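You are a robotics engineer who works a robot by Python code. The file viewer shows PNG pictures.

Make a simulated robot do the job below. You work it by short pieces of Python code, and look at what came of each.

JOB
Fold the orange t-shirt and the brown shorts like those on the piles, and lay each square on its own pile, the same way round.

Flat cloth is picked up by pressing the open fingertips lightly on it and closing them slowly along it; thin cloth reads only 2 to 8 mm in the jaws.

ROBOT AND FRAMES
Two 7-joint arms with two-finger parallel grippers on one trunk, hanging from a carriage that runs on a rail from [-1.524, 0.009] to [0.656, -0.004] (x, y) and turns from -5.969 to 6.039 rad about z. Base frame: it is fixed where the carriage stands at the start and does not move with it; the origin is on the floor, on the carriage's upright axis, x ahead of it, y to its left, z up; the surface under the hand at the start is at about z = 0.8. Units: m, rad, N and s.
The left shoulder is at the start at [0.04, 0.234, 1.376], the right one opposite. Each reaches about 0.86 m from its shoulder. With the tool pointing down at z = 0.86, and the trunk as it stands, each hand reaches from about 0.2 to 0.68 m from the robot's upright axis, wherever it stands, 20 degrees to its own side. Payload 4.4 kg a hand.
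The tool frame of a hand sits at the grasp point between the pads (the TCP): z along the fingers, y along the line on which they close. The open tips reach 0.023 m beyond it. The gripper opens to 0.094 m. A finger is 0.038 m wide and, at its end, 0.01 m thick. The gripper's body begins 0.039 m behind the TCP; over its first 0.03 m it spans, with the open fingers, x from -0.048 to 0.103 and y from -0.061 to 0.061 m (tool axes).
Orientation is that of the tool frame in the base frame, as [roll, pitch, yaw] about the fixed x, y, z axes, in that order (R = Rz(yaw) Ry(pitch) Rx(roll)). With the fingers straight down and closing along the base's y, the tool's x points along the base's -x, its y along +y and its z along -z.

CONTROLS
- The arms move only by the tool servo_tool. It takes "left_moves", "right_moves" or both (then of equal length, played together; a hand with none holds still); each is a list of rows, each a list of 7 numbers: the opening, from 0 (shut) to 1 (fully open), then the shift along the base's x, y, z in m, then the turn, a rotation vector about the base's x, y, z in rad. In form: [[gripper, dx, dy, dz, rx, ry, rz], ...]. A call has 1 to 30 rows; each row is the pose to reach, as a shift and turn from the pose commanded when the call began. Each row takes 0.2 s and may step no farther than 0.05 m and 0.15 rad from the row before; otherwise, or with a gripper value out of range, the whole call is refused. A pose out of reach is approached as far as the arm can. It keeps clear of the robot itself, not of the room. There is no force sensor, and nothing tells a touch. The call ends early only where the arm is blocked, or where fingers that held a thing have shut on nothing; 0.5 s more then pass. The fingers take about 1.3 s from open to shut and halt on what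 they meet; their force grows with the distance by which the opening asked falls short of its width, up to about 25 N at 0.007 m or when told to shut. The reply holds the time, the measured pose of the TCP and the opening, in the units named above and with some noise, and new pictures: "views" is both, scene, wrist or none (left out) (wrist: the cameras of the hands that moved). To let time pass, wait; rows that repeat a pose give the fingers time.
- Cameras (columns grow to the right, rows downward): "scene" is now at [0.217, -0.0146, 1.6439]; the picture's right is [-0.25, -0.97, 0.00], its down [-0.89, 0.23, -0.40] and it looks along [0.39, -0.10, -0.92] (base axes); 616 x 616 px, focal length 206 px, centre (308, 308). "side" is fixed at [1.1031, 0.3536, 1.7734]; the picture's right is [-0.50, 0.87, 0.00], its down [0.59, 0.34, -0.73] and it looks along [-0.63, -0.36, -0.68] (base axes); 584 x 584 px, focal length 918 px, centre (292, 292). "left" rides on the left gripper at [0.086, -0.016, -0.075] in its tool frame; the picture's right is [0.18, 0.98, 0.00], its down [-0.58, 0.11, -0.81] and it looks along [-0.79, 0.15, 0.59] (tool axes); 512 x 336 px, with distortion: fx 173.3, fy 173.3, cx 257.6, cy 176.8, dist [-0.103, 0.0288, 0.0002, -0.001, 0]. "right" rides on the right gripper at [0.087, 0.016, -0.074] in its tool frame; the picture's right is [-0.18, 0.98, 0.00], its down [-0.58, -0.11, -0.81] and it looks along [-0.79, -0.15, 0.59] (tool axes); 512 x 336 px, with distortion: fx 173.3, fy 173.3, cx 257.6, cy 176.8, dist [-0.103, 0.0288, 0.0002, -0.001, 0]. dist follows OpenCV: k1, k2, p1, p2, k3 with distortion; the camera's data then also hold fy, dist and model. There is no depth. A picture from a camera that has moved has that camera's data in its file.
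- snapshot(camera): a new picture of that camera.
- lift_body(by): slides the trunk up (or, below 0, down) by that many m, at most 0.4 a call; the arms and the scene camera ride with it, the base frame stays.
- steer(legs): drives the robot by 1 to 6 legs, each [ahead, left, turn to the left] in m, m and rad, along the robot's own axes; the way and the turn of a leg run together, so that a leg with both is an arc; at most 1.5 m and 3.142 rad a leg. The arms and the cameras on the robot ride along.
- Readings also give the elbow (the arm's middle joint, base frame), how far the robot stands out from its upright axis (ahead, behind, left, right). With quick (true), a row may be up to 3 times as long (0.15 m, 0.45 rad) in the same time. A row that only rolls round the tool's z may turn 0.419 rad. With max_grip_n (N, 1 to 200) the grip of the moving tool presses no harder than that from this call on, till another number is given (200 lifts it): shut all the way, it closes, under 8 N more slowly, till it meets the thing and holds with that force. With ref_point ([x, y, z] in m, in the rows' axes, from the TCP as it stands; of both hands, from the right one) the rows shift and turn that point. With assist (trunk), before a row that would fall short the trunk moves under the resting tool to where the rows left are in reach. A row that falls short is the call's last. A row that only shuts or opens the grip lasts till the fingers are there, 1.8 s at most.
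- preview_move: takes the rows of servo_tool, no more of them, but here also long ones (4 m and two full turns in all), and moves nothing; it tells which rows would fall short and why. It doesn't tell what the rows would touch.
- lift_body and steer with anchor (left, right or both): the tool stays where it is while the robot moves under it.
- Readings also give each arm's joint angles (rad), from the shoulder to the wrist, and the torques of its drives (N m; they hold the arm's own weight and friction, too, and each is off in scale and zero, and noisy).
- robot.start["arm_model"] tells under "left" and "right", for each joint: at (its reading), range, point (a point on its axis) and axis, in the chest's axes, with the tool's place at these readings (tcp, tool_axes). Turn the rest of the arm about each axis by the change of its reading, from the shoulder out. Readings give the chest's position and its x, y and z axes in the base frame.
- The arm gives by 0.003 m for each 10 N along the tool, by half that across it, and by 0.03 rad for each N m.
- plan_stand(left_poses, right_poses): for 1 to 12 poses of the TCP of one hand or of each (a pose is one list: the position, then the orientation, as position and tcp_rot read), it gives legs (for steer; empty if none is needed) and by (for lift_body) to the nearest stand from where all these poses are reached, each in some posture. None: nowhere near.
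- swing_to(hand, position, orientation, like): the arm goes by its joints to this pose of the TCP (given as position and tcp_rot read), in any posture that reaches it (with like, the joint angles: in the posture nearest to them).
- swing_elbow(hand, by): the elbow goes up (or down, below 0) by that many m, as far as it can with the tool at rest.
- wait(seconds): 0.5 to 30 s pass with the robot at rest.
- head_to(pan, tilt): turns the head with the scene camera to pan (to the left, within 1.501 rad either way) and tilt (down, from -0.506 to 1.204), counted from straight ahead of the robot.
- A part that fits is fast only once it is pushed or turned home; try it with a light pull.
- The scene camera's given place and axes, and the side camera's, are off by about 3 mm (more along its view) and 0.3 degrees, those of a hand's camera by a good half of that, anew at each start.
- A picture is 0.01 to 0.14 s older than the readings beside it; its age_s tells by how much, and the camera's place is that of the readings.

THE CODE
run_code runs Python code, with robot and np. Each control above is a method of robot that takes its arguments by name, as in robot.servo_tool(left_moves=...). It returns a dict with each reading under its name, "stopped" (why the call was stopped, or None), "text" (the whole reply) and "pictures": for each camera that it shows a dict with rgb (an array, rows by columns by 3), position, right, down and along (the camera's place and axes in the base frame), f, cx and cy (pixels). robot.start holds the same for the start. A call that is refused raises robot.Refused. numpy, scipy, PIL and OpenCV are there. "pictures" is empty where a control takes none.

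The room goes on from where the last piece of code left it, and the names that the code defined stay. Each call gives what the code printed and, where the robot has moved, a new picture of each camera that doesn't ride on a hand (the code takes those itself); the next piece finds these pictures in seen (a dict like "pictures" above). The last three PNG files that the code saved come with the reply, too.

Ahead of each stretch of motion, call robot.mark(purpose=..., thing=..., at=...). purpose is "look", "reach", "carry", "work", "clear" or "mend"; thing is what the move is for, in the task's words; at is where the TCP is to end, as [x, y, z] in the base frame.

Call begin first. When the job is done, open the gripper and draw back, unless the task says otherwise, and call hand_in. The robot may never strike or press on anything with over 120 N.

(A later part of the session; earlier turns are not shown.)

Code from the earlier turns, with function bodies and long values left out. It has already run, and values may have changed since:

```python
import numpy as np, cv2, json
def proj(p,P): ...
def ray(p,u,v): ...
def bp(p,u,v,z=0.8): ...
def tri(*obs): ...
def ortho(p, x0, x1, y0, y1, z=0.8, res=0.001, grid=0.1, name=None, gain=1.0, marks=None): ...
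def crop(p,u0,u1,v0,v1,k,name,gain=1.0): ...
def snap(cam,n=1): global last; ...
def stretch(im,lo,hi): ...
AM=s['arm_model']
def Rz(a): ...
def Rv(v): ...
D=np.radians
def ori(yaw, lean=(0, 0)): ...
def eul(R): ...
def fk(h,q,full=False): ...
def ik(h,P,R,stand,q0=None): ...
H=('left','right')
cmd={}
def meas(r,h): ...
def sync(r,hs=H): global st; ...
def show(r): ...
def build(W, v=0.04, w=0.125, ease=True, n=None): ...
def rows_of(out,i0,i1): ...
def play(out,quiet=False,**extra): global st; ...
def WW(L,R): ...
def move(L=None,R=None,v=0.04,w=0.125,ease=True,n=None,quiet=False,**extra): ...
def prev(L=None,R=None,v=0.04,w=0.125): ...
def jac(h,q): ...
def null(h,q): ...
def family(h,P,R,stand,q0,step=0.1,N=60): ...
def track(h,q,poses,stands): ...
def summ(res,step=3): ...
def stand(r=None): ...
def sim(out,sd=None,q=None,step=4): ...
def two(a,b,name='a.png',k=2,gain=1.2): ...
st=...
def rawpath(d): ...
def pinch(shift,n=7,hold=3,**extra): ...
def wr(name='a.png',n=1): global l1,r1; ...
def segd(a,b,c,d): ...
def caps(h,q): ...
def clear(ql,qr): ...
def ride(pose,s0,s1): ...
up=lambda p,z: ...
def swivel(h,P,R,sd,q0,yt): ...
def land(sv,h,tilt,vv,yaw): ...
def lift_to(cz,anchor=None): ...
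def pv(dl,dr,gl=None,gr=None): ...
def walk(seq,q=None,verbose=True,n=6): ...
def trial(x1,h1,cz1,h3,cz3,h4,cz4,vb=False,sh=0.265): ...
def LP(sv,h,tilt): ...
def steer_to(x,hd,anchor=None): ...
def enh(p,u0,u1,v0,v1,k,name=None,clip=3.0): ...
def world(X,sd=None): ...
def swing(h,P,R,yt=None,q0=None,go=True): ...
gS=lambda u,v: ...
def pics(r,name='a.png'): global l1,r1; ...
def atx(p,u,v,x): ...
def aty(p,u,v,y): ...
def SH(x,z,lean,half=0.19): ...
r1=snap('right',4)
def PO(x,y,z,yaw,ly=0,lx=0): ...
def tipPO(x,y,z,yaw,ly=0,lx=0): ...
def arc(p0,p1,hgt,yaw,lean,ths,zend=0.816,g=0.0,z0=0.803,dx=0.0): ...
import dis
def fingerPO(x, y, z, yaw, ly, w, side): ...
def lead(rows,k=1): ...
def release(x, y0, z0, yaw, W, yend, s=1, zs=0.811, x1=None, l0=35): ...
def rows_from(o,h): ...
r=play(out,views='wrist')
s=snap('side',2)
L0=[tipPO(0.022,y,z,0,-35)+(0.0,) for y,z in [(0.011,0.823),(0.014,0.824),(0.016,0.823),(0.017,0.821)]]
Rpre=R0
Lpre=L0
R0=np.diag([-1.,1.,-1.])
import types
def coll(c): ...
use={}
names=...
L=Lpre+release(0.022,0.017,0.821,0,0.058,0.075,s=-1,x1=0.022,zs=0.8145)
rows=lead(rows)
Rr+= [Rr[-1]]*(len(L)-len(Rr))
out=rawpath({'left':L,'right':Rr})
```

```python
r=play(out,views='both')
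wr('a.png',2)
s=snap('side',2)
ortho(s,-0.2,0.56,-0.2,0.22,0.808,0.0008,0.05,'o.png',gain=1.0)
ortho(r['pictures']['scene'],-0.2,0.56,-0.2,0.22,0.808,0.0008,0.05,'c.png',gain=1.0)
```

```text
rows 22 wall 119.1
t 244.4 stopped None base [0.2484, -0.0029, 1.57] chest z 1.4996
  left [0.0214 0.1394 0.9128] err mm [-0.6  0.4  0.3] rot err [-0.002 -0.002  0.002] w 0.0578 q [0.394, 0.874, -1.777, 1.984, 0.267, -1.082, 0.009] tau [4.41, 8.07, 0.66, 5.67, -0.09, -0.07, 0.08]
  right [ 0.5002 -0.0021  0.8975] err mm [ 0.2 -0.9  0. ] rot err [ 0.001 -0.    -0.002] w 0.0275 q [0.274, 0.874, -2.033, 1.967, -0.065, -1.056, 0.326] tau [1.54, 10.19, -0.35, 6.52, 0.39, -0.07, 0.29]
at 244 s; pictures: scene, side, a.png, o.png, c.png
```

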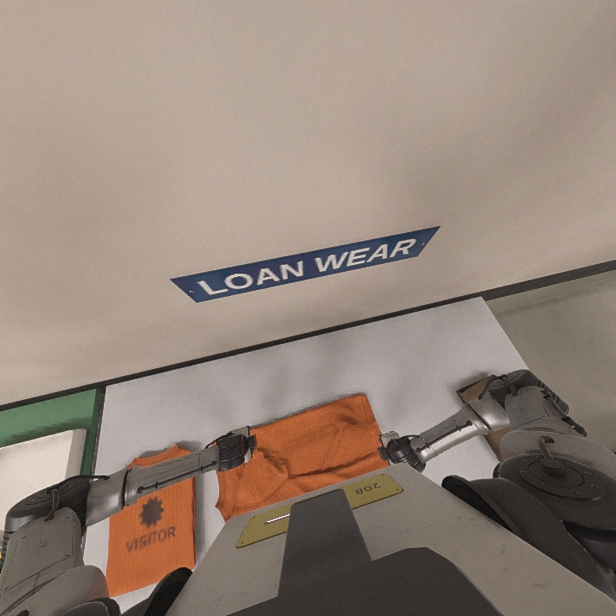

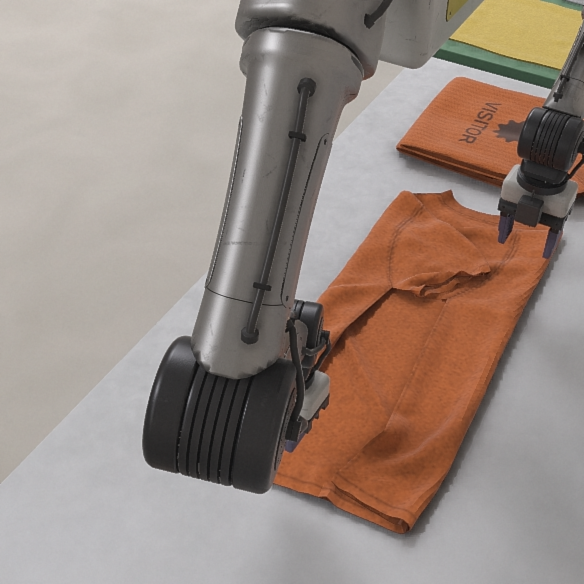

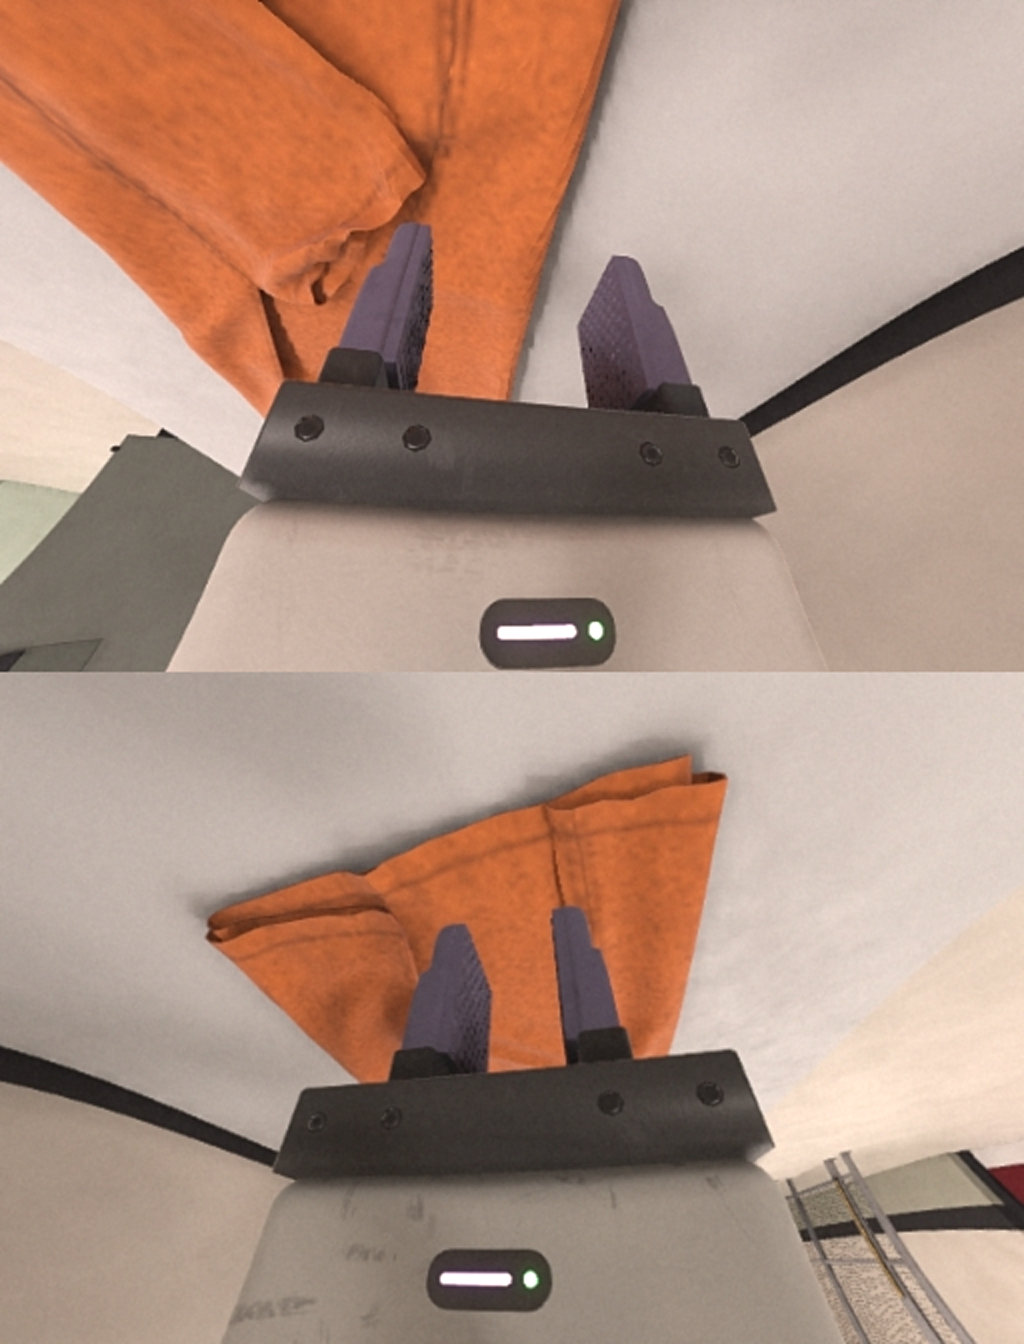

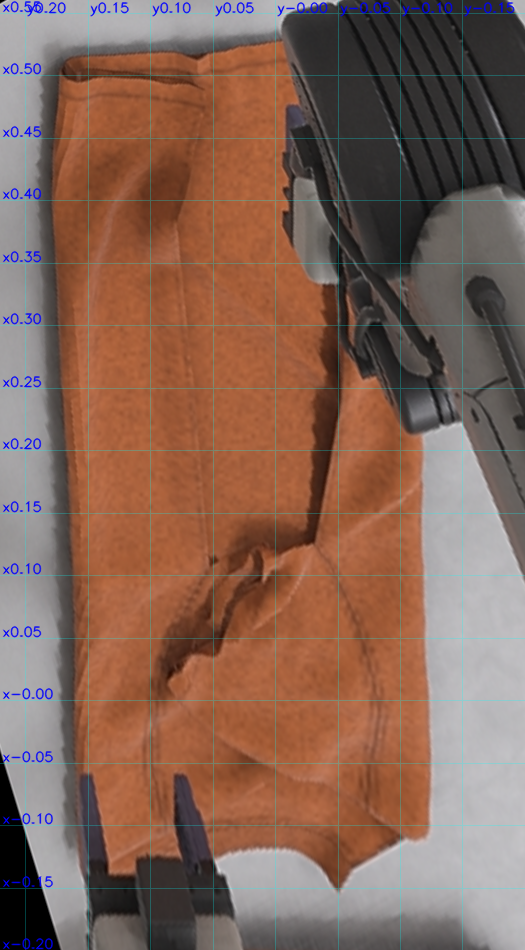

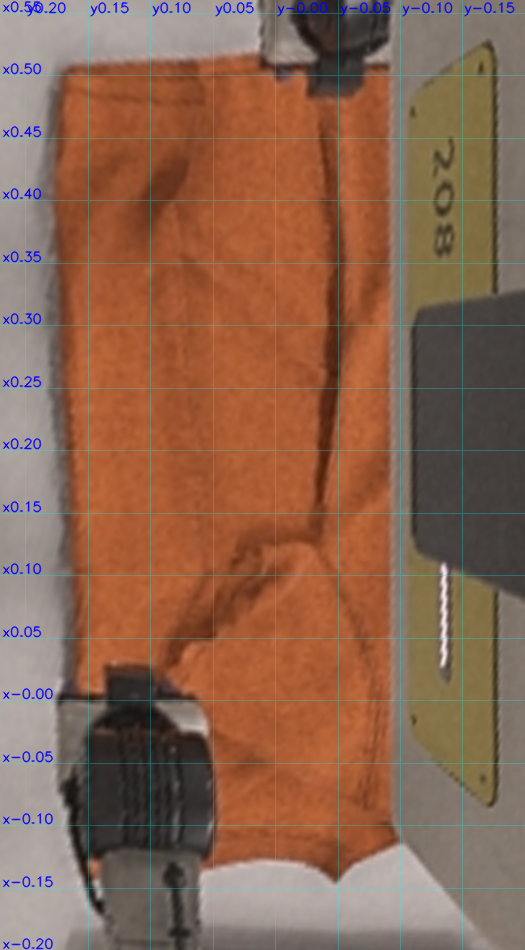

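```python
wr('a.png',3)
ortho(r1,0.3,0.57,-0.16,0.22,0.808,0.0004,0.05,'b.png',gain=1.0)
print(stand())
qL=np.array(st['left_joint angles']); qR=np.array(st['right_joint angles'])
print(ik('left',cmd['left'][0],cmd['left'][1],stand(),qL))
f_=fk('left',qL,full=True); print(type(f_),[np.round(x,3) for x in f_])
for h in H:
    print(h,[ (np.round(j['range'],2).tolist()) for j in AM[h]['joints']] if 'joints' in AM[h] else AM[h].keys())
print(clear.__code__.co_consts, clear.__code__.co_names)
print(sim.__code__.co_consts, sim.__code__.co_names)
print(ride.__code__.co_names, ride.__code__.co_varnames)
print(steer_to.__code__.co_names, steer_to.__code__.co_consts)
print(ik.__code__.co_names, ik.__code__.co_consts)
```

```text
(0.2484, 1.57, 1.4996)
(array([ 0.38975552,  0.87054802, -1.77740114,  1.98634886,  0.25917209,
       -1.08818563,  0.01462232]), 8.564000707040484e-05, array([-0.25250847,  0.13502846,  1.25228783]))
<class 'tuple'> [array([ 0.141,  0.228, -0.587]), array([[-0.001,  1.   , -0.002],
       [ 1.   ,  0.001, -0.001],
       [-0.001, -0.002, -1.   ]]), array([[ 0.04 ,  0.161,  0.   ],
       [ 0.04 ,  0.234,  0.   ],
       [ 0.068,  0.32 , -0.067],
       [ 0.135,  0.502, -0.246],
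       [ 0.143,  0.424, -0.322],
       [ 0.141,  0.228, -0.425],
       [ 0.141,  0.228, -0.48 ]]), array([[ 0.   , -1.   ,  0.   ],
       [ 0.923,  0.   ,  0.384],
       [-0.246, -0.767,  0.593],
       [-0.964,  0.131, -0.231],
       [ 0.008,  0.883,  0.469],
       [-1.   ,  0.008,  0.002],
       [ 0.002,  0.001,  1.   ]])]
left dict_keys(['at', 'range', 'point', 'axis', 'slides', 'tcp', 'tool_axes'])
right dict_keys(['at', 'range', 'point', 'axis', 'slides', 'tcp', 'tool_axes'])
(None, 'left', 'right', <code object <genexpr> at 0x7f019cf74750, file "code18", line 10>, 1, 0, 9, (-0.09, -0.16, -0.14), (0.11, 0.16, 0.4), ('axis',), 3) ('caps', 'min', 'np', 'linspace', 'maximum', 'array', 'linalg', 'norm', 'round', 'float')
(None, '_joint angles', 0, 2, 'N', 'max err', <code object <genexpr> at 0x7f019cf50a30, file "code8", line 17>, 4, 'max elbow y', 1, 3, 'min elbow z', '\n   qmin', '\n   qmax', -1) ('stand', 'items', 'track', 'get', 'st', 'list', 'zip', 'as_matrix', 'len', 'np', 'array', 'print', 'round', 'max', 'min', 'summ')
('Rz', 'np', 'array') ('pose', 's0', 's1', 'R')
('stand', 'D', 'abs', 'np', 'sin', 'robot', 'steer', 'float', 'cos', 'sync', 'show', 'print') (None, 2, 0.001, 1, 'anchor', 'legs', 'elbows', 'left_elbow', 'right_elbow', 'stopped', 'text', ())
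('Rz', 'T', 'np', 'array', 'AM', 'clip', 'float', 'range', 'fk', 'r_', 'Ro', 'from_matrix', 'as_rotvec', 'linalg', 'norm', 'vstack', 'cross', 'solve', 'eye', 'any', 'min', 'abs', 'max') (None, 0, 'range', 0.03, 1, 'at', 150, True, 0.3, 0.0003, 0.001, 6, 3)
at 244 s; pictures: a.png, b.png
```

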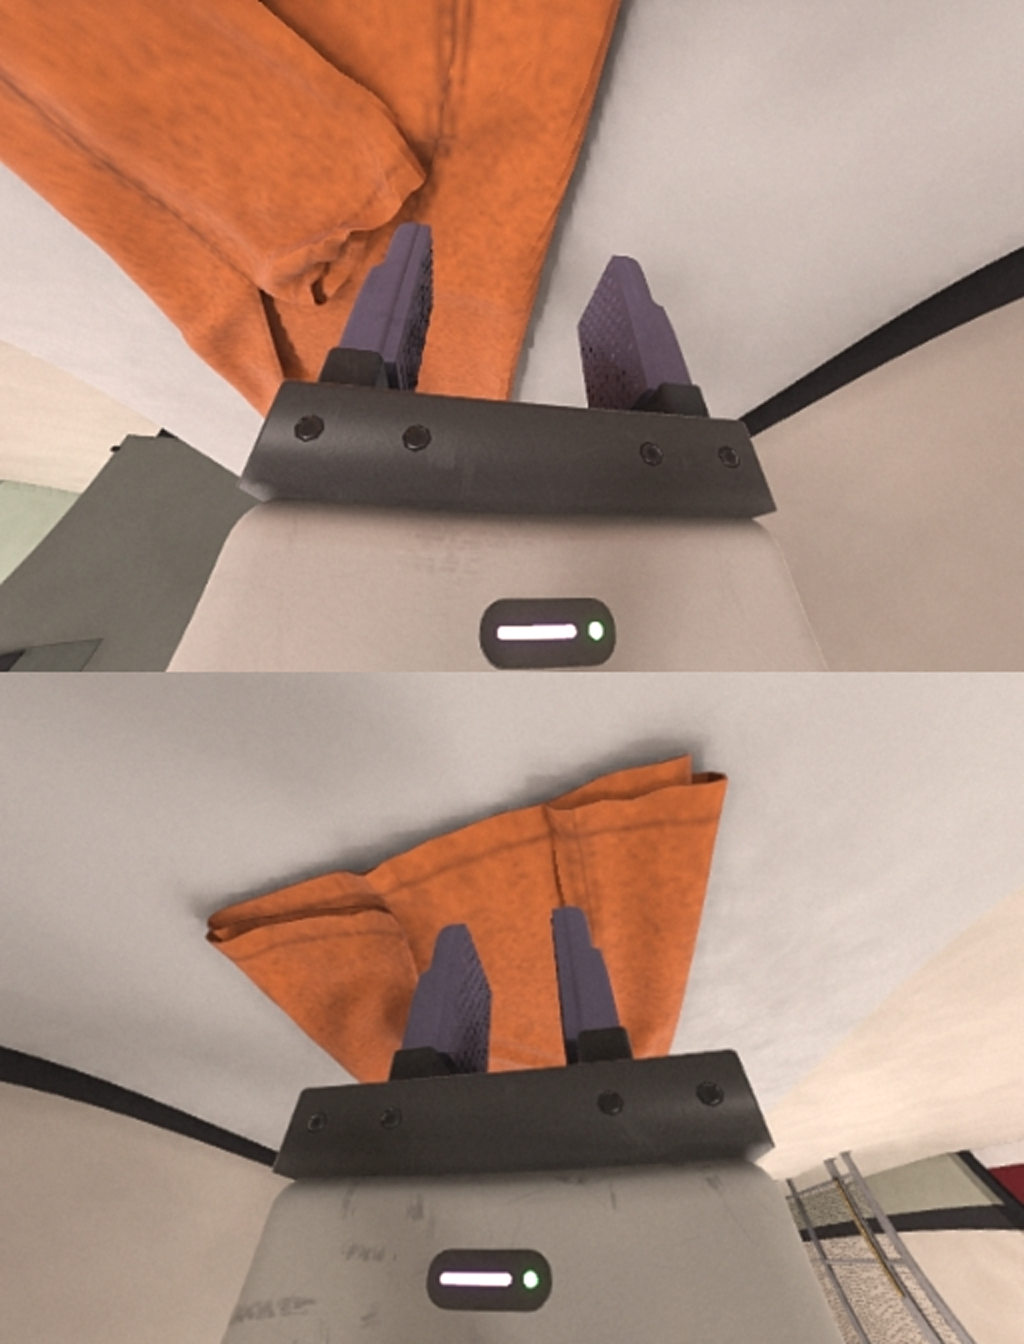

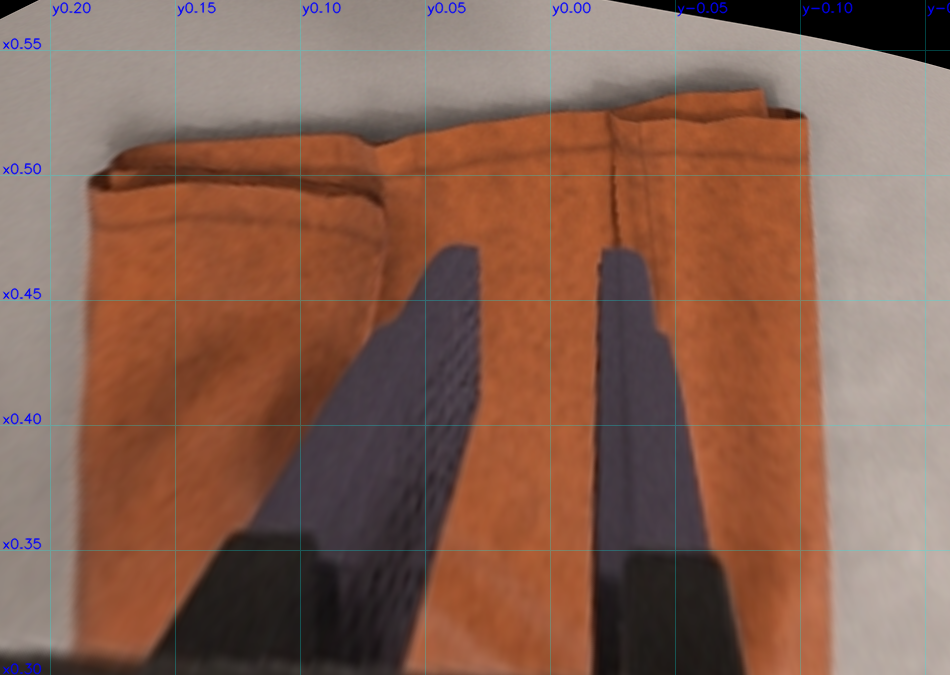

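```python
for h in H: print(h,np.round(AM[h]['range'],2).tolist())
from scipy.spatial.transform import Rotation as Ro_, Slerp as Slerp_
def interp_poses(ws,dp=0.05,dr=0.2):
    out_=[ws[0]]
    for a,b in zip(ws[:-1],ws[1:]):
        ang=(Ro_.from_matrix(b[1])*Ro_.from_matrix(a[1]).inv()).magnitude()
        n=max(1,int(np.ceil(max(np.linalg.norm(b[0]-a[0])/dp,ang/dr))))
        sl=Slerp_([0,1],Ro_.from_matrix([a[1],b[1]]))
        for i in range(1,n+1): out_.append((a[0]+(b[0]-a[0])*i/n,sl(i/n).as_matrix()))
    return out_
def trk(h,ws,sd_,q):
    Q=[];E=[];EL=[]
    for P,R in interp_poses(ws):
        q,e,el=ik(h,P,R,sd_,q); Q.append(q);E.append(e);EL.append(el)
    return np.array(Q),np.array(E),np.array(EL)
def foldpath(h):
    y0,y1,x0,x1,yaw=((0.14,0.122,0.485,-0.075,-90) if h=='left' else (-0.065,-0.085,0.505,-0.055,90))
    W=[tipPO(x0,y0,0.88,yaw),tipPO(x0,y0,0.805,yaw)]
    for th in range(20,181,20):
        s_=(1-np.cos(D(th)))/2
        W.append(tipPO(x0+(x1-x0)*s_,y0+(y1-y0)*s_,0.81+0.20*np.sin(D(th)),yaw,0,35*min(1,th/150)))
    W+= [tipPO(x1,y1,0.83,yaw),tipPO(x1,y1,0.81,yaw),tipPO(x1+0.03,y1,1.16,yaw,0,0)]
    return W
def evalstand(xc,hd,cz,qs=None,verbose=False):
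    s0=stand(); s1=(xc,D(hd),cz); res={}
    for h in H:
        q=np.array(st[h+'_joint angles']) if qs is None else qs[h]
        p=ride(cmd[h],s0,s1)
        W=[p]+foldpath(h)
        Q,E,EL=trk(h,W,s1,q); res[h]=(Q,E,EL)
    t=f"xc {xc} hd {hd} cz {cz}: "
    for h in H:
        Q,E,EL=res[h]
        t+=f"{h[0]} err {E.max():.3f} ely {EL[:,1].max():.2f} (start {EL[0,1]:.2f}) q2min {Q[:,1].min():.2f} q4 {Q[:,3].min():.2f}..{Q[:,3].max():.2f} q5 {Q[:,4].min():.2f}..{Q[:,4].max():.2f} q6 {Q[:,5].min():.2f}..{Q[:,5].max():.2f} | "
    print(t)
    return res
import time as _t
t0=_t.time()
for hd in [30,45,60]:
    for xc in [0.1,0.18,0.248]:
        evalstand(xc,hd,1.50)
print(_t.time()-t0)
```

```text
left [[-1.15, 2.97], [-0.4, 2.57], [-2.57, 2.57], [0.03, 2.51], [-2.86, 2.86], [-2.01, 2.01], [-3.0, 3.0]]
right [[-1.15, 2.97], [-0.4, 2.57], [-2.57, 2.57], [0.03, 2.51], [-2.86, 2.86], [-2.01, 2.01], [-3.0, 3.0]]
xc 0.1 hd 30 cz 1.5: l err 0.088 ely 0.50 (start 0.50) q2min -0.25 q4 0.45..2.48 q5 -0.95..0.95 q6 -1.98..-0.87 | r err 0.000 ely -0.19 (start -0.39) q2min -0.16 q4 0.63..2.35 q5 -0.87..0.74 q6 -1.98..-0.76 | 
xc 0.18 hd 30 cz 1.5: l err 0.051 ely 0.50 (start 0.50) q2min 0.03 q4 0.99..2.48 q5 -1.06..0.75 q6 -1.98..-0.97 | r err 0.030 ely -0.14 (start -0.39) q2min -0.37 q4 0.20..2.28 q5 -1.07..0.53 q6 -1.98..-0.86 | 
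xc 0.248 hd 30 cz 1.5: l err 0.008 ely 0.50 (start 0.50) q2min 0.16 q4 0.97..2.48 q5 -1.13..0.63 q6 -1.87..-1.02 | r err 0.072 ely -0.14 (start -0.39) q2min -0.37 q4 0.23..2.24 q5 -1.16..0.38 q6 -1.98..-0.93 | 
xc 0.1 hd 45 cz 1.5: l err 0.114 ely 0.45 (start 0.45) q2min -0.37 q4 0.45..2.48 q5 -1.17..0.90 q6 -1.98..-0.90 | r err 0.006 ely -0.13 (start -0.29) q2min -0.37 q4 0.34..2.34 q5 -0.88..0.58 q6 -1.98..-0.67 | 
xc 0.18 hd 45 cz 1.5: l err 0.091 ely 0.45 (start 0.45) q2min -0.22 q4 0.72..2.48 q5 -1.18..0.80 q6 -1.77..-0.95 | r err 0.056 ely -0.14 (start -0.29) q2min -0.37 q4 0.42..2.29 q5 -0.93..0.38 q6 -1.98..-0.80 | 
xc 0.248 hd 45 cz 1.5: l err 0.054 ely 0.45 (start 0.45) q2min -0.03 q4 1.07..2.48 q5 -1.27..0.68 q6 -1.53..-0.97 | r err 0.102 ely -0.15 (start -0.29) q2min -0.37 q4 0.44..2.24 q5 -0.98..0.25 q6 -1.98..-0.91 | 
xc 0.1 hd 60 cz 1.5: l err 0.124 ely 0.37 (start 0.37) q2min -0.37 q4 0.65..2.48 q5 -1.25..0.76 q6 -1.87..-0.51 | r err 0.027 ely -0.12 (start -0.17) q2min -0.37 q4 0.51..2.35 q5 -0.88..0.34 q6 -1.98..-0.58 | 
xc 0.18 hd 60 cz 1.5: l err 0.123 ely 0.37 (start 0.37) q2min -0.37 q4 0.59..2.48 q5 -1.59..0.80 q6 -1.46..-0.49 | r err 0.083 ely -0.13 (start -0.17) q2min -0.37 q4 0.59..2.30 q5 -0.84..0.18 q6 -1.98..-0.74 | 
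xc 0.248 hd 60 cz 1.5: l err 0.091 ely 0.40 (start 0.37) q2min -0.22 q4 0.88..2.48 q5 -1.49..0.71 q6 -1.37..-0.75 | r err 0.134 ely -0.13 (start -0.17) q2min -0.37 q4 0.61..2.22 q5 -0.84..0.08 q6 -1.98..-0.88 | 
7.678468704223633
at 244 s; pictures: none, as the robot has not moved
```

```python
GP={'left':(0.14,0.122,0.485,-0.075,-90),'right':(-0.065,-0.085,0.505,-0.055,90)}
def summ2(h,Q,E,EL):
    return f"{h[0]} e{E.max():.3f} ely{EL[:,1].max():.2f} q1>{Q[:,0].min():.2f} q2>{Q[:,1].min():.2f} q4 {Q[:,3].min():.2f}..{Q[:,3].max():.2f} q6 {Q[:,5].min():.2f}..{Q[:,5].max():.2f} |"
def ph1(x1,hd,cz,up=0.14):
    s0=stand(); s1=(x1,D(hd),cz); t=f"P1 x{x1} h{hd} cz{cz}: "; qo={}
    for h in H:
        y0,y1,xa,xb,yaw=GP[h]
        W=[ride(cmd[h],s0,s1),tipPO(xa,y0,0.87,yaw),tipPO(xa,y0,0.805,yaw),tipPO(xa-0.03,y0,0.89,yaw,0,5),tipPO(xa-up,y0-0.005,1.0,yaw,0,15)]
        Q,E,EL=trk(h,W,s1,np.array(st[h+'_joint angles'])); qo[h]=Q[-1]; t+=summ2(h,Q,E,EL)
    print(t); return qo
def ph2(x1,hd,cz,q,dx=0.24,up=0.14,lean=35):
    s2=(x1-dx,D(hd),cz); t=f"   P2 x{x1-dx:.2f}: "; qo={}
    for h in H:
        y0,y1,xa,xb,yaw=GP[h]
        W=[tipPO(xa-up-dx,y0-0.005,1.0,yaw,0,15),tipPO(xb+0.05,y1,0.90,yaw,0,lean),tipPO(xb,y1,0.82,yaw,0,lean),tipPO(xb,y1,0.83,yaw),tipPO(xb,y1,0.81,yaw),tipPO(xb+0.08,y1,1.02,yaw)]
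        Q,E,EL=trk(h,W,s2,q[h]); qo[h]=Q[-1]; t+=summ2(h,Q,E,EL)
    print(t); return qo
for hd in [45,55,65]:
    for x1 in [0.25,0.32,0.39]:
        q=ph1(x1,hd,1.52); ph2(x1,hd,1.52,q)
```

```text
P1 x0.25 h45 cz1.52: l e0.000 ely0.45 q1>0.39 q2>-0.06 q4 0.96..2.14 q6 -1.40..-0.95 |r e0.000 ely-0.24 q1>0.09 q2>0.59 q4 1.58..2.22 q6 -1.84..-0.86 |
   P2 x0.01: l e0.000 ely0.43 q1>0.20 q2>0.43 q4 1.50..2.29 q6 -1.59..-0.94 |r e0.000 ely-0.17 q1>-0.24 q2>-0.08 q4 0.88..2.23 q6 -1.92..-1.17 |
P1 x0.32 h45 cz1.52: l e0.000 ely0.45 q1>0.39 q2>0.10 q4 1.21..2.24 q6 -1.41..-1.00 |r e0.000 ely-0.24 q1>-0.03 q2>0.44 q4 1.59..2.12 q6 -1.92..-0.96 |
   P2 x0.08: l e0.000 ely0.43 q1>0.13 q2>0.56 q4 1.45..2.36 q6 -1.59..-0.94 |r e0.001 ely-0.12 q1>-0.42 q2>-0.37 q4 0.31..2.12 q6 -1.94..-1.13 |
P1 x0.39 h45 cz1.52: l e0.000 ely0.45 q1>0.39 q2>0.23 q4 1.38..2.29 q6 -1.39..-1.02 |r e0.000 ely-0.23 q1>-0.14 q2>0.29 q4 1.57..1.98 q6 -1.95..-1.05 |
   P2 x0.15: l e0.000 ely0.43 q1>0.04 q2>0.65 q4 1.35..2.37 q6 -1.53..-0.93 |r e0.043 ely-0.14 q1>-0.60 q2>-0.37 q4 0.38..1.98 q6 -1.95..-1.01 |
P1 x0.25 h55 cz1.52: l e0.000 ely0.41 q1>0.39 q2>-0.19 q4 0.82..2.10 q6 -1.36..-0.94 |r e0.000 ely-0.20 q1>-0.01 q2>0.59 q4 1.60..2.21 q6 -1.86..-0.84 |
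   P2 x0.01: l e0.000 ely0.41 q1>0.26 q2>0.35 q4 1.52..2.26 q6 -1.57..-0.78 |r e0.000 ely-0.14 q1>-0.27 q2>-0.15 q4 0.79..2.21 q6 -1.94..-1.17 |
P1 x0.32 h55 cz1.52: l e0.000 ely0.41 q1>0.39 q2>-0.01 q4 1.12..2.21 q6 -1.36..-0.99 |r e0.000 ely-0.20 q1>-0.10 q2>0.42 q4 1.61..2.10 q6 -1.93..-0.95 |
   P2 x0.08: l e0.000 ely0.41 q1>0.20 q2>0.50 q4 1.49..2.35 q6 -1.56..-0.79 |r e0.014 ely-0.12 q1>-0.45 q2>-0.37 q4 0.41..2.10 q6 -1.96..-1.09 |
P1 x0.39 h55 cz1.52: l e0.000 ely0.41 q1>0.39 q2>0.15 q4 1.32..2.28 q6 -1.33..-1.01 |r e0.000 ely-0.19 q1>-0.19 q2>0.26 q4 1.57..1.97 q6 -1.96..-1.04 |
   P2 x0.15: l e0.000 ely0.41 q1>0.13 q2>0.67 q4 1.41..2.39 q6 -1.50..-0.78 |r e0.059 ely-0.13 q1>-0.53 q2>-0.37 q4 0.49..1.95 q6 -1.96..-1.01 |
P1 x0.25 h65 cz1.52: l e0.000 ely0.38 q1>0.39 q2>-0.32 q4 0.66..2.05 q6 -1.32..-0.91 |r e0.000 ely-0.12 q1>-0.10 q2>0.58 q4 1.61..2.19 q6 -1.87..-0.83 |
   P2 x0.01: l e0.000 ely0.39 q1>0.29 q2>0.27 q4 1.53..2.23 q6 -1.54..-0.59 |r e0.000 ely-0.11 q1>-0.28 q2>-0.23 q4 0.70..2.19 q6 -1.96..-1.16 |
P1 x0.32 h65 cz1.52: l e0.000 ely0.38 q1>0.39 q2>-0.11 q4 1.03..2.18 q6 -1.32..-0.98 |r e0.000 ely-0.12 q1>-0.17 q2>0.40 q4 1.61..2.07 q6 -1.94..-0.95 |
   P2 x0.08: l e0.000 ely0.38 q1>0.24 q2>0.44 q4 1.52..2.33 q6 -1.53..-0.57 |r e0.026 ely-0.10 q1>-0.41 q2>-0.37 q4 0.50..2.07 q6 -1.96..-1.10 |
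P1 x0.39 h65 cz1.52: l e0.000 ely0.38 q1>0.39 q2>0.06 q4 1.25..2.27 q6 -1.28..-1.01 |r e0.000 ely-0.12 q1>-0.23 q2>0.22 q4 1.56..1.97 q6 -1.97..-1.04 |
   P2 x0.15: l e0.000 ely0.38 q1>0.19 q2>0.62 q4 1.46..2.39 q6 -1.47..-0.57 |r e0.074 ely-0.11 q1>-0.47 q2>-0.37 q4 0.58..1.91 q6 -1.97..-1.00 |
at 244 s; pictures: none, as the robot has not moved
```

```python
def both(tag,Wd,sd_,q):
    t=tag+': '; qo={}; QQ={}
    for h in H:
        Q,E,EL=trk(h,Wd[h],sd_,q[h]); qo[h]=Q[-1]; QQ[h]=Q; t+=summ2(h,Q,E,EL)
    cl=[clear(QQ['left'][int(round(f*(len(QQ['left'])-1)))],QQ['right'][int(round(f*(len(QQ['right'])-1)))]) for f in np.linspace(0,1,7)]
    print(t,'clear',np.min(cl,axis=0)); return qo
def pairPO(cx,cy,z,ang,lean,half=0.1035):
    # ang: turn of the pair from its pose on the table (0) to the pile (90); lean>0: fingers toward the hem-part side
    Rr_=Rz(D(ang)); o={}
    for h,sg,yaw in (('left',1,-90),('right',-1,90)):
        R=Rr_@ori(yaw,(lean,0)); tip=np.array([cx,cy,z])+Rr_@np.array([0,sg*half,0])
        o[h]=(tip-0.023*R[:,2],R)
    return o
def full(x1,hd,cz,dx=0.31,lean=28,lift_lean=-15):
    print('==',x1,hd,cz)
    s0=stand(); s1=(x1,D(hd),cz); q={h:np.array(st[h+'_joint angles']) for h in H}
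    Wd={}
    for h in H:
        y0,y1,xa,xb,yaw=GP[h]
        Wd[h]=[ride(cmd[h],s0,s1),tipPO(xa,y0,0.87,yaw),tipPO(xa,y0,0.805,yaw),tipPO(xa-0.02,y0,0.88,yaw,0,3),tipPO(xa-0.11,y0-0.005,0.985,yaw,0,10)]
    q=both('P1',Wd,s1,q)
    s2=(x1-dx,D(hd),cz); W2={}
    for h in H:
        y0,y1,xa,xb,yaw=GP[h]
        W2[h]=[ride(Wd[h][-1],s1,s2),tipPO(xb+0.05,y1,0.90,yaw,0,lean-5),tipPO(xb,y1,0.82,yaw,0,lean),tipPO(xb,y1,0.83,yaw),tipPO(xb,y1,0.81,yaw)]
    q=both('P2',W2,s2,q)
    W3={h:[W2[h][-1],pairPO(0.0,0.02,0.93,0,lift_lean/2)[h],pairPO(0.02,0.02,1.16-(1.63-cz),0,lift_lean)[h]] for h in H}
    q=both('lift',W3,s2,q)
    s3=(-0.35,D(90),1.63)
    W4={h:[ride(W3[h][-1],s2,s3),pairPO(-0.35,-0.09,1.16,65,-20)[h],pairPO(-0.35,-0.172,1.15,90,-25)[h]] for h in H}
    print([np.round(W4[h][0][0],3) for h in H])
    q=both('turn',W4,s3,q)
    W5={h:[W4[h][-1],pairPO(-0.35,-0.172,1.11,90,-25)[h],pairPO(-0.35,0.09,0.855,90,-35)[h],pairPO(-0.35,0.07,0.86,90,10)[h],pairPO(-0.35,0.20,0.86,90,10)[h]] for h in H}
    q=both('lay',W5,s3,q)
    print({h:np.round(q[h],2) for h in H})
for x1,hd,cz in [(0.30,57,1.50),(0.32,57,1.50),(0.30,57,1.47),(0.30,62,1.49)]: full(x1,hd,cz)
```

```text
== 0.3 57 1.5
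P1: l e0.000 ely0.40 q1>0.39 q2>-0.04 q4 1.14..2.12 q6 -1.42..-1.04 |r e0.000 ely-0.19 q1>-0.04 q2>0.58 q4 1.70..2.23 q6 -1.81..-0.97 | clear [0.085 0.133]
P2: l e0.000 ely0.40 q1>0.35 q2>0.35 q4 1.66..2.12 q6 -1.42..-0.82 |r e0.000 ely-0.15 q1>-0.22 q2>0.01 q4 1.14..2.23 q6 -1.85..-1.23 | clear [0.086 0.133]
lift: l e0.000 ely0.40 q1>0.48 q2>0.25 q4 1.67..2.16 q6 -1.74..-1.07 |r e0.000 ely-0.17 q1>-0.14 q2>0.24 q4 1.43..2.37 q6 -1.51..-1.23 | clear [0.087 0.091]
[array([-0.387,  0.123,  1.182]), array([-0.274, -0.05 ,  1.182])]
turn: l e0.000 ely0.28 q1>0.07 q2>0.25 q4 2.16..2.31 q6 -1.77..-1.55 |r e0.000 ely0.05 q1>-0.05 q2>0.51 q4 2.24..2.37 q6 -1.55..-1.49 | clear [0.083 0.091]
lay: l e0.000 ely0.18 q1>0.07 q2>0.21 q4 0.92..2.24 q6 -1.55..-0.78 |r e0.000 ely0.18 q1>0.08 q2>0.20 q4 0.92..2.24 q6 -1.55..-0.78 | clear [0.087 0.112]
{'left': array([ 0.41,  0.3 , -1.94,  1.19,  0.15, -0.83,  0.26]), 'right': array([ 0.42,  0.3 , -1.96,  1.19,  0.16, -0.83,  0.27])}
== 0.32 57 1.5
P1: l e0.000 ely0.40 q1>0.39 q2>0.00 q4 1.20..2.16 q6 -1.42..-1.05 |r e0.000 ely-0.19 q1>-0.06 q2>0.53 q4 1.69..2.20 q6 -1.84..-1.00 | clear [0.086 0.133]
P2: l e0.000 ely0.40 q1>0.33 q2>0.39 q4 1.67..2.16 q6 -1.42..-0.81 |r e0.000 ely-0.15 q1>-0.25 q2>-0.04 q4 1.06..2.20 q6 -1.86..-1.23 | clear [0.086 0.133]
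lift: l e0.000 ely0.40 q1>0.47 q2>0.29 q4 1.68..2.20 q6 -1.75..-1.06 |r e0.000 ely-0.17 q1>-0.16 q2>0.20 q4 1.39..2.34 q6 -1.54..-1.23 | clear [0.087 0.091]
[array([-0.404,  0.112,  1.182]), array([-0.291, -0.061,  1.182])]
turn: l e0.000 ely0.27 q1>0.06 q2>0.29 q4 2.20..2.31 q6 -1.78..-1.56 |r e0.000 ely0.05 q1>-0.08 q2>0.51 q4 2.24..2.34 q6 -1.55..-1.50 | clear [0.083 0.091]
lay: l e0.000 ely0.17 q1>0.06 q2>0.21 q4 0.92..2.24 q6 -1.56..-0.79 |r e0.000 ely0.18 q1>0.08 q2>0.20 q4 0.92..2.24 q6 -1.55..-0.78 | clear [0.087 0.112]
{'left': array([ 0.4 ,  0.3 , -1.92,  1.19,  0.15, -0.83,  0.24]), 'right': array([ 0.42,  0.3 , -1.96,  1.19,  0.16, -0.83,  0.26])}
== 0.3 57 1.47
P1: l e0.000 ely0.41 q1>0.39 q2>-0.00 q4 1.28..2.21 q6 -1.50..-1.09 |r e0.000 ely-0.19 q1>-0.03 q2>0.58 q4 1.82..2.32 q6 -1.91..-1.04 | clear [0.085 0.103]
P2: l e0.000 ely0.41 q1>0.39 q2>0.35 q4 1.79..2.21 q6 -1.50..-0.89 |r e0.000 ely-0.16 q1>-0.21 q2>0.05 q4 1.28..2.32 q6 -1.94..-1.32 | clear [0.086 0.103]
lift: l e0.000 ely0.40 q1>0.52 q2>0.25 q4 1.79..2.16 q6 -1.75..-1.14 |r e0.000 ely-0.18 q1>-0.13 q2>0.27 q4 1.56..2.37 q6 -1.51..-1.32 | clear [0.087 0.091]
[array([-0.387,  0.123,  1.182]), array([-0.274, -0.05 ,  1.182])]
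turn: l e0.000 ely0.28 q1>0.07 q2>0.25 q4 2.16..2.31 q6 -1.78..-1.56 |r e0.000 ely0.06 q1>-0.04 q2>0.51 q4 2.24..2.37 q6 -1.55..-1.49 | clear [0.083 0.091]
lay: l e0.000 ely0.17 q1>0.07 q2>0.21 q4 0.92..2.24 q6 -1.56..-0.79 |r e0.000 ely0.18 q1>0.09 q2>0.20 q4 0.92..2.24 q6 -1.55..-0.77 | clear [0.087 0.112]
{'left': array([ 0.41,  0.3 , -1.94,  1.19,  0.15, -0.83,  0.25]), 'right': array([ 0.43,  0.29, -1.97,  1.19,  0.16, -0.83,  0.28])}
== 0.3 62 1.49
P1: l e0.000 ely0.39 q1>0.39 q2>-0.08 q4 1.14..2.13 q6 -1.43..-1.06 |r e0.000 ely-0.15 q1>-0.08 q2>0.58 q4 1.74..2.25 q6 -1.85..-0.99 | clear [0.085 0.123]
P2: l e0.000 ely0.39 q1>0.39 q2>0.31 q4 1.70..2.13 q6 -1.43..-0.79 |r e0.000 ely-0.14 q1>-0.23 q2>0.00 q4 1.16..2.25 q6 -1.88..-1.26 | clear [0.086 0.123]
lift: l e0.000 ely0.39 q1>0.53 q2>0.21 q4 1.70..2.13 q6 -1.75..-1.08 |r e0.000 ely-0.16 q1>-0.16 q2>0.24 q4 1.46..2.36 q6 -1.50..-1.26 | clear [0.087 0.091]
[array([-0.376,  0.126,  1.182]), array([-0.279, -0.057,  1.182])]
turn: l e0.000 ely0.29 q1>0.08 q2>0.21 q4 2.13..2.31 q6 -1.78..-1.55 |r e0.000 ely0.05 q1>-0.09 q2>0.51 q4 2.24..2.36 q6 -1.55..-1.49 | clear [0.076 0.091]
lay: l e0.000 ely0.18 q1>0.08 q2>0.21 q4 0.92..2.24 q6 -1.55..-0.78 |r e0.000 ely0.18 q1>0.08 q2>0.20 q4 0.92..2.24 q6 -1.55..-0.78 | clear [0.087 0.112]
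{'left': array([ 0.41,  0.3 , -1.95,  1.19,  0.15, -0.83,  0.26]), 'right': array([ 0.42,  0.3 , -1.96,  1.19,  0.16, -0.83,  0.27])}
at 244 s; pictures: none, as the robot has not moved
```

```python
robot.mark(purpose='reach',thing='orange t-shirt: both hem corners',at=[0.493,0.138,0.826])
steer_to(0.31,60)
print(stand(), st['left_elbow'], st['right_elbow'])
g=0.042/0.094
L=[(np.array([0.38,0.175,0.91]),ori(-65),g),(np.array([0.488,0.138,0.885]),ori(-88),g)]
Rr=[(np.array([0.52,-0.09,0.895]),ori(115),g),(np.array([0.508,-0.064,0.885]),ori(92),g)]
out=build(WW(L,Rr),0.04,0.12)
q=sim(out,step=3); print(clear(q['left'],q['right']))
```

```text
t 246.4 stopped None base [0.3138, -0.0008, 1.05] chest z 1.4996
  left [0.1833 0.2337 0.9128] err mm [0. 0. 0.] rot err [0. 0. 0.] w 0.0578 q [0.394, 0.873, -1.777, 1.984, 0.265, -1.082, 0.009] tau [4.31, 8.77, 0.31, 5.43, -0.11, 0.09, 0.07]
  right [ 0.5277 -0.127   0.8974] err mm [0. 0. 0.] rot err [0. 0. 0.] w 0.0275 q [0.274, 0.874, -2.033, 1.967, -0.065, -1.056, 0.326] tau [1.06, 10.2, -0.2, 6.05, 0.37, -0.09, 0.3]
elbows [-0.057, 0.365, 1.253] [0.796, -0.168, 1.244]
(0.3138, 1.05, 1.4996) [-0.057, 0.365, 1.253] [0.796, -0.168, 1.244]
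left N 10 max err 0.0001 max elbow y 0.371 min elbow z 1.186 
   qmin [ 0.41  0.01 -1.95  1.4   0.27 -1.29 -0.81] 
   qmax [ 0.62  0.83 -1.79  1.98  0.61 -1.12 -0.02]
    0 [ 0.41  0.83 -1.79  1.98  0.27 -1.12 -0.02] err 0.0 elbow [-0.041  0.368  1.244]
    3 [ 0.51  0.53 -1.85  1.88  0.38 -1.26 -0.26] err 0.0 elbow [0.069 0.37  1.2  ]
    6 [ 0.6   0.22 -1.9   1.65  0.52 -1.28 -0.55] err 0.0 elbow [0.184 0.352 1.186]
    9 [ 0.62  0.01 -1.95  1.4   0.61 -1.2  -0.81] err 0.0 elbow [0.255 0.32  1.188]
right N 10 max err 0.0002 max elbow y -0.168 min elbow z 1.216 
   qmin [ 0.08  0.8  -2.01  1.92 -0.06 -1.12  0.37] 
   qmax [ 0.26  0.87 -1.67  1.97  0.01 -1.06  1.08]
    0 [ 0.26  0.87 -2.01  1.97 -0.06 -1.06  0.37] err 0.0 elbow [ 0.797 -0.168  1.242]
    3 [ 0.19  0.86 -1.89  1.97 -0.05 -1.08  0.62] err 0.0 elbow [ 0.788 -0.178  1.237]
    6 [ 0.12  0.84 -1.76  1.95 -0.02 -1.11  0.89] err 0.0 elbow [ 0.774 -0.185  1.227]
    9 [ 0.08  0.8  -1.67  1.92  0.01 -1.12  1.08] err 0.0 elbow [ 0.759 -0.188  1.216]
(0.083, 0.176)
at 246 s; pictures: scene, side
```

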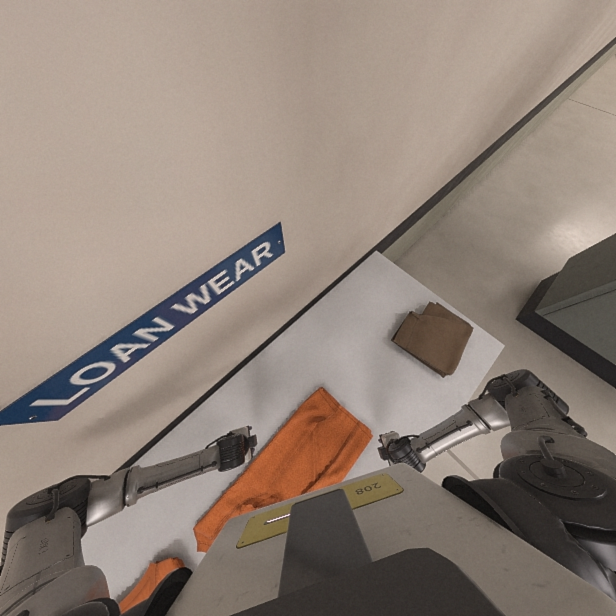

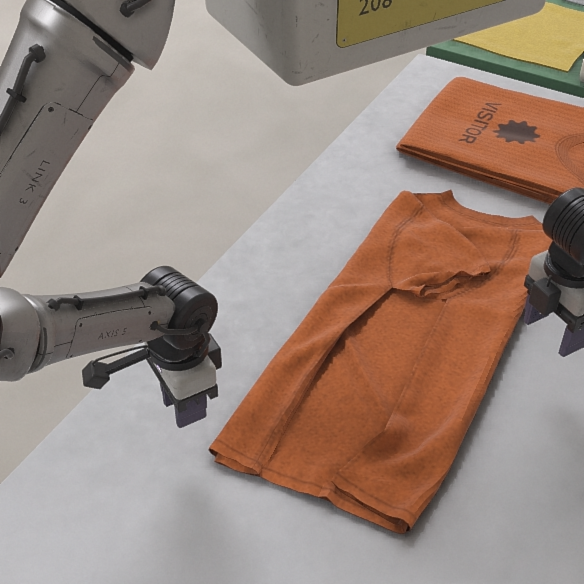

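```python
sS=snap('side',4); scS=snap('scene',4)
ortho(sS,-0.2,0.56,-0.2,0.22,0.808,0.0007,0.05,'o.png',gain=1.0)
enh(sS,195,584,170,560,3,'b.png',2.0)
enh(sS,385,584,60,220,6,'c.png',2.0)
```

```text
at 246 s; pictures: o.png, b.png, c.png
```

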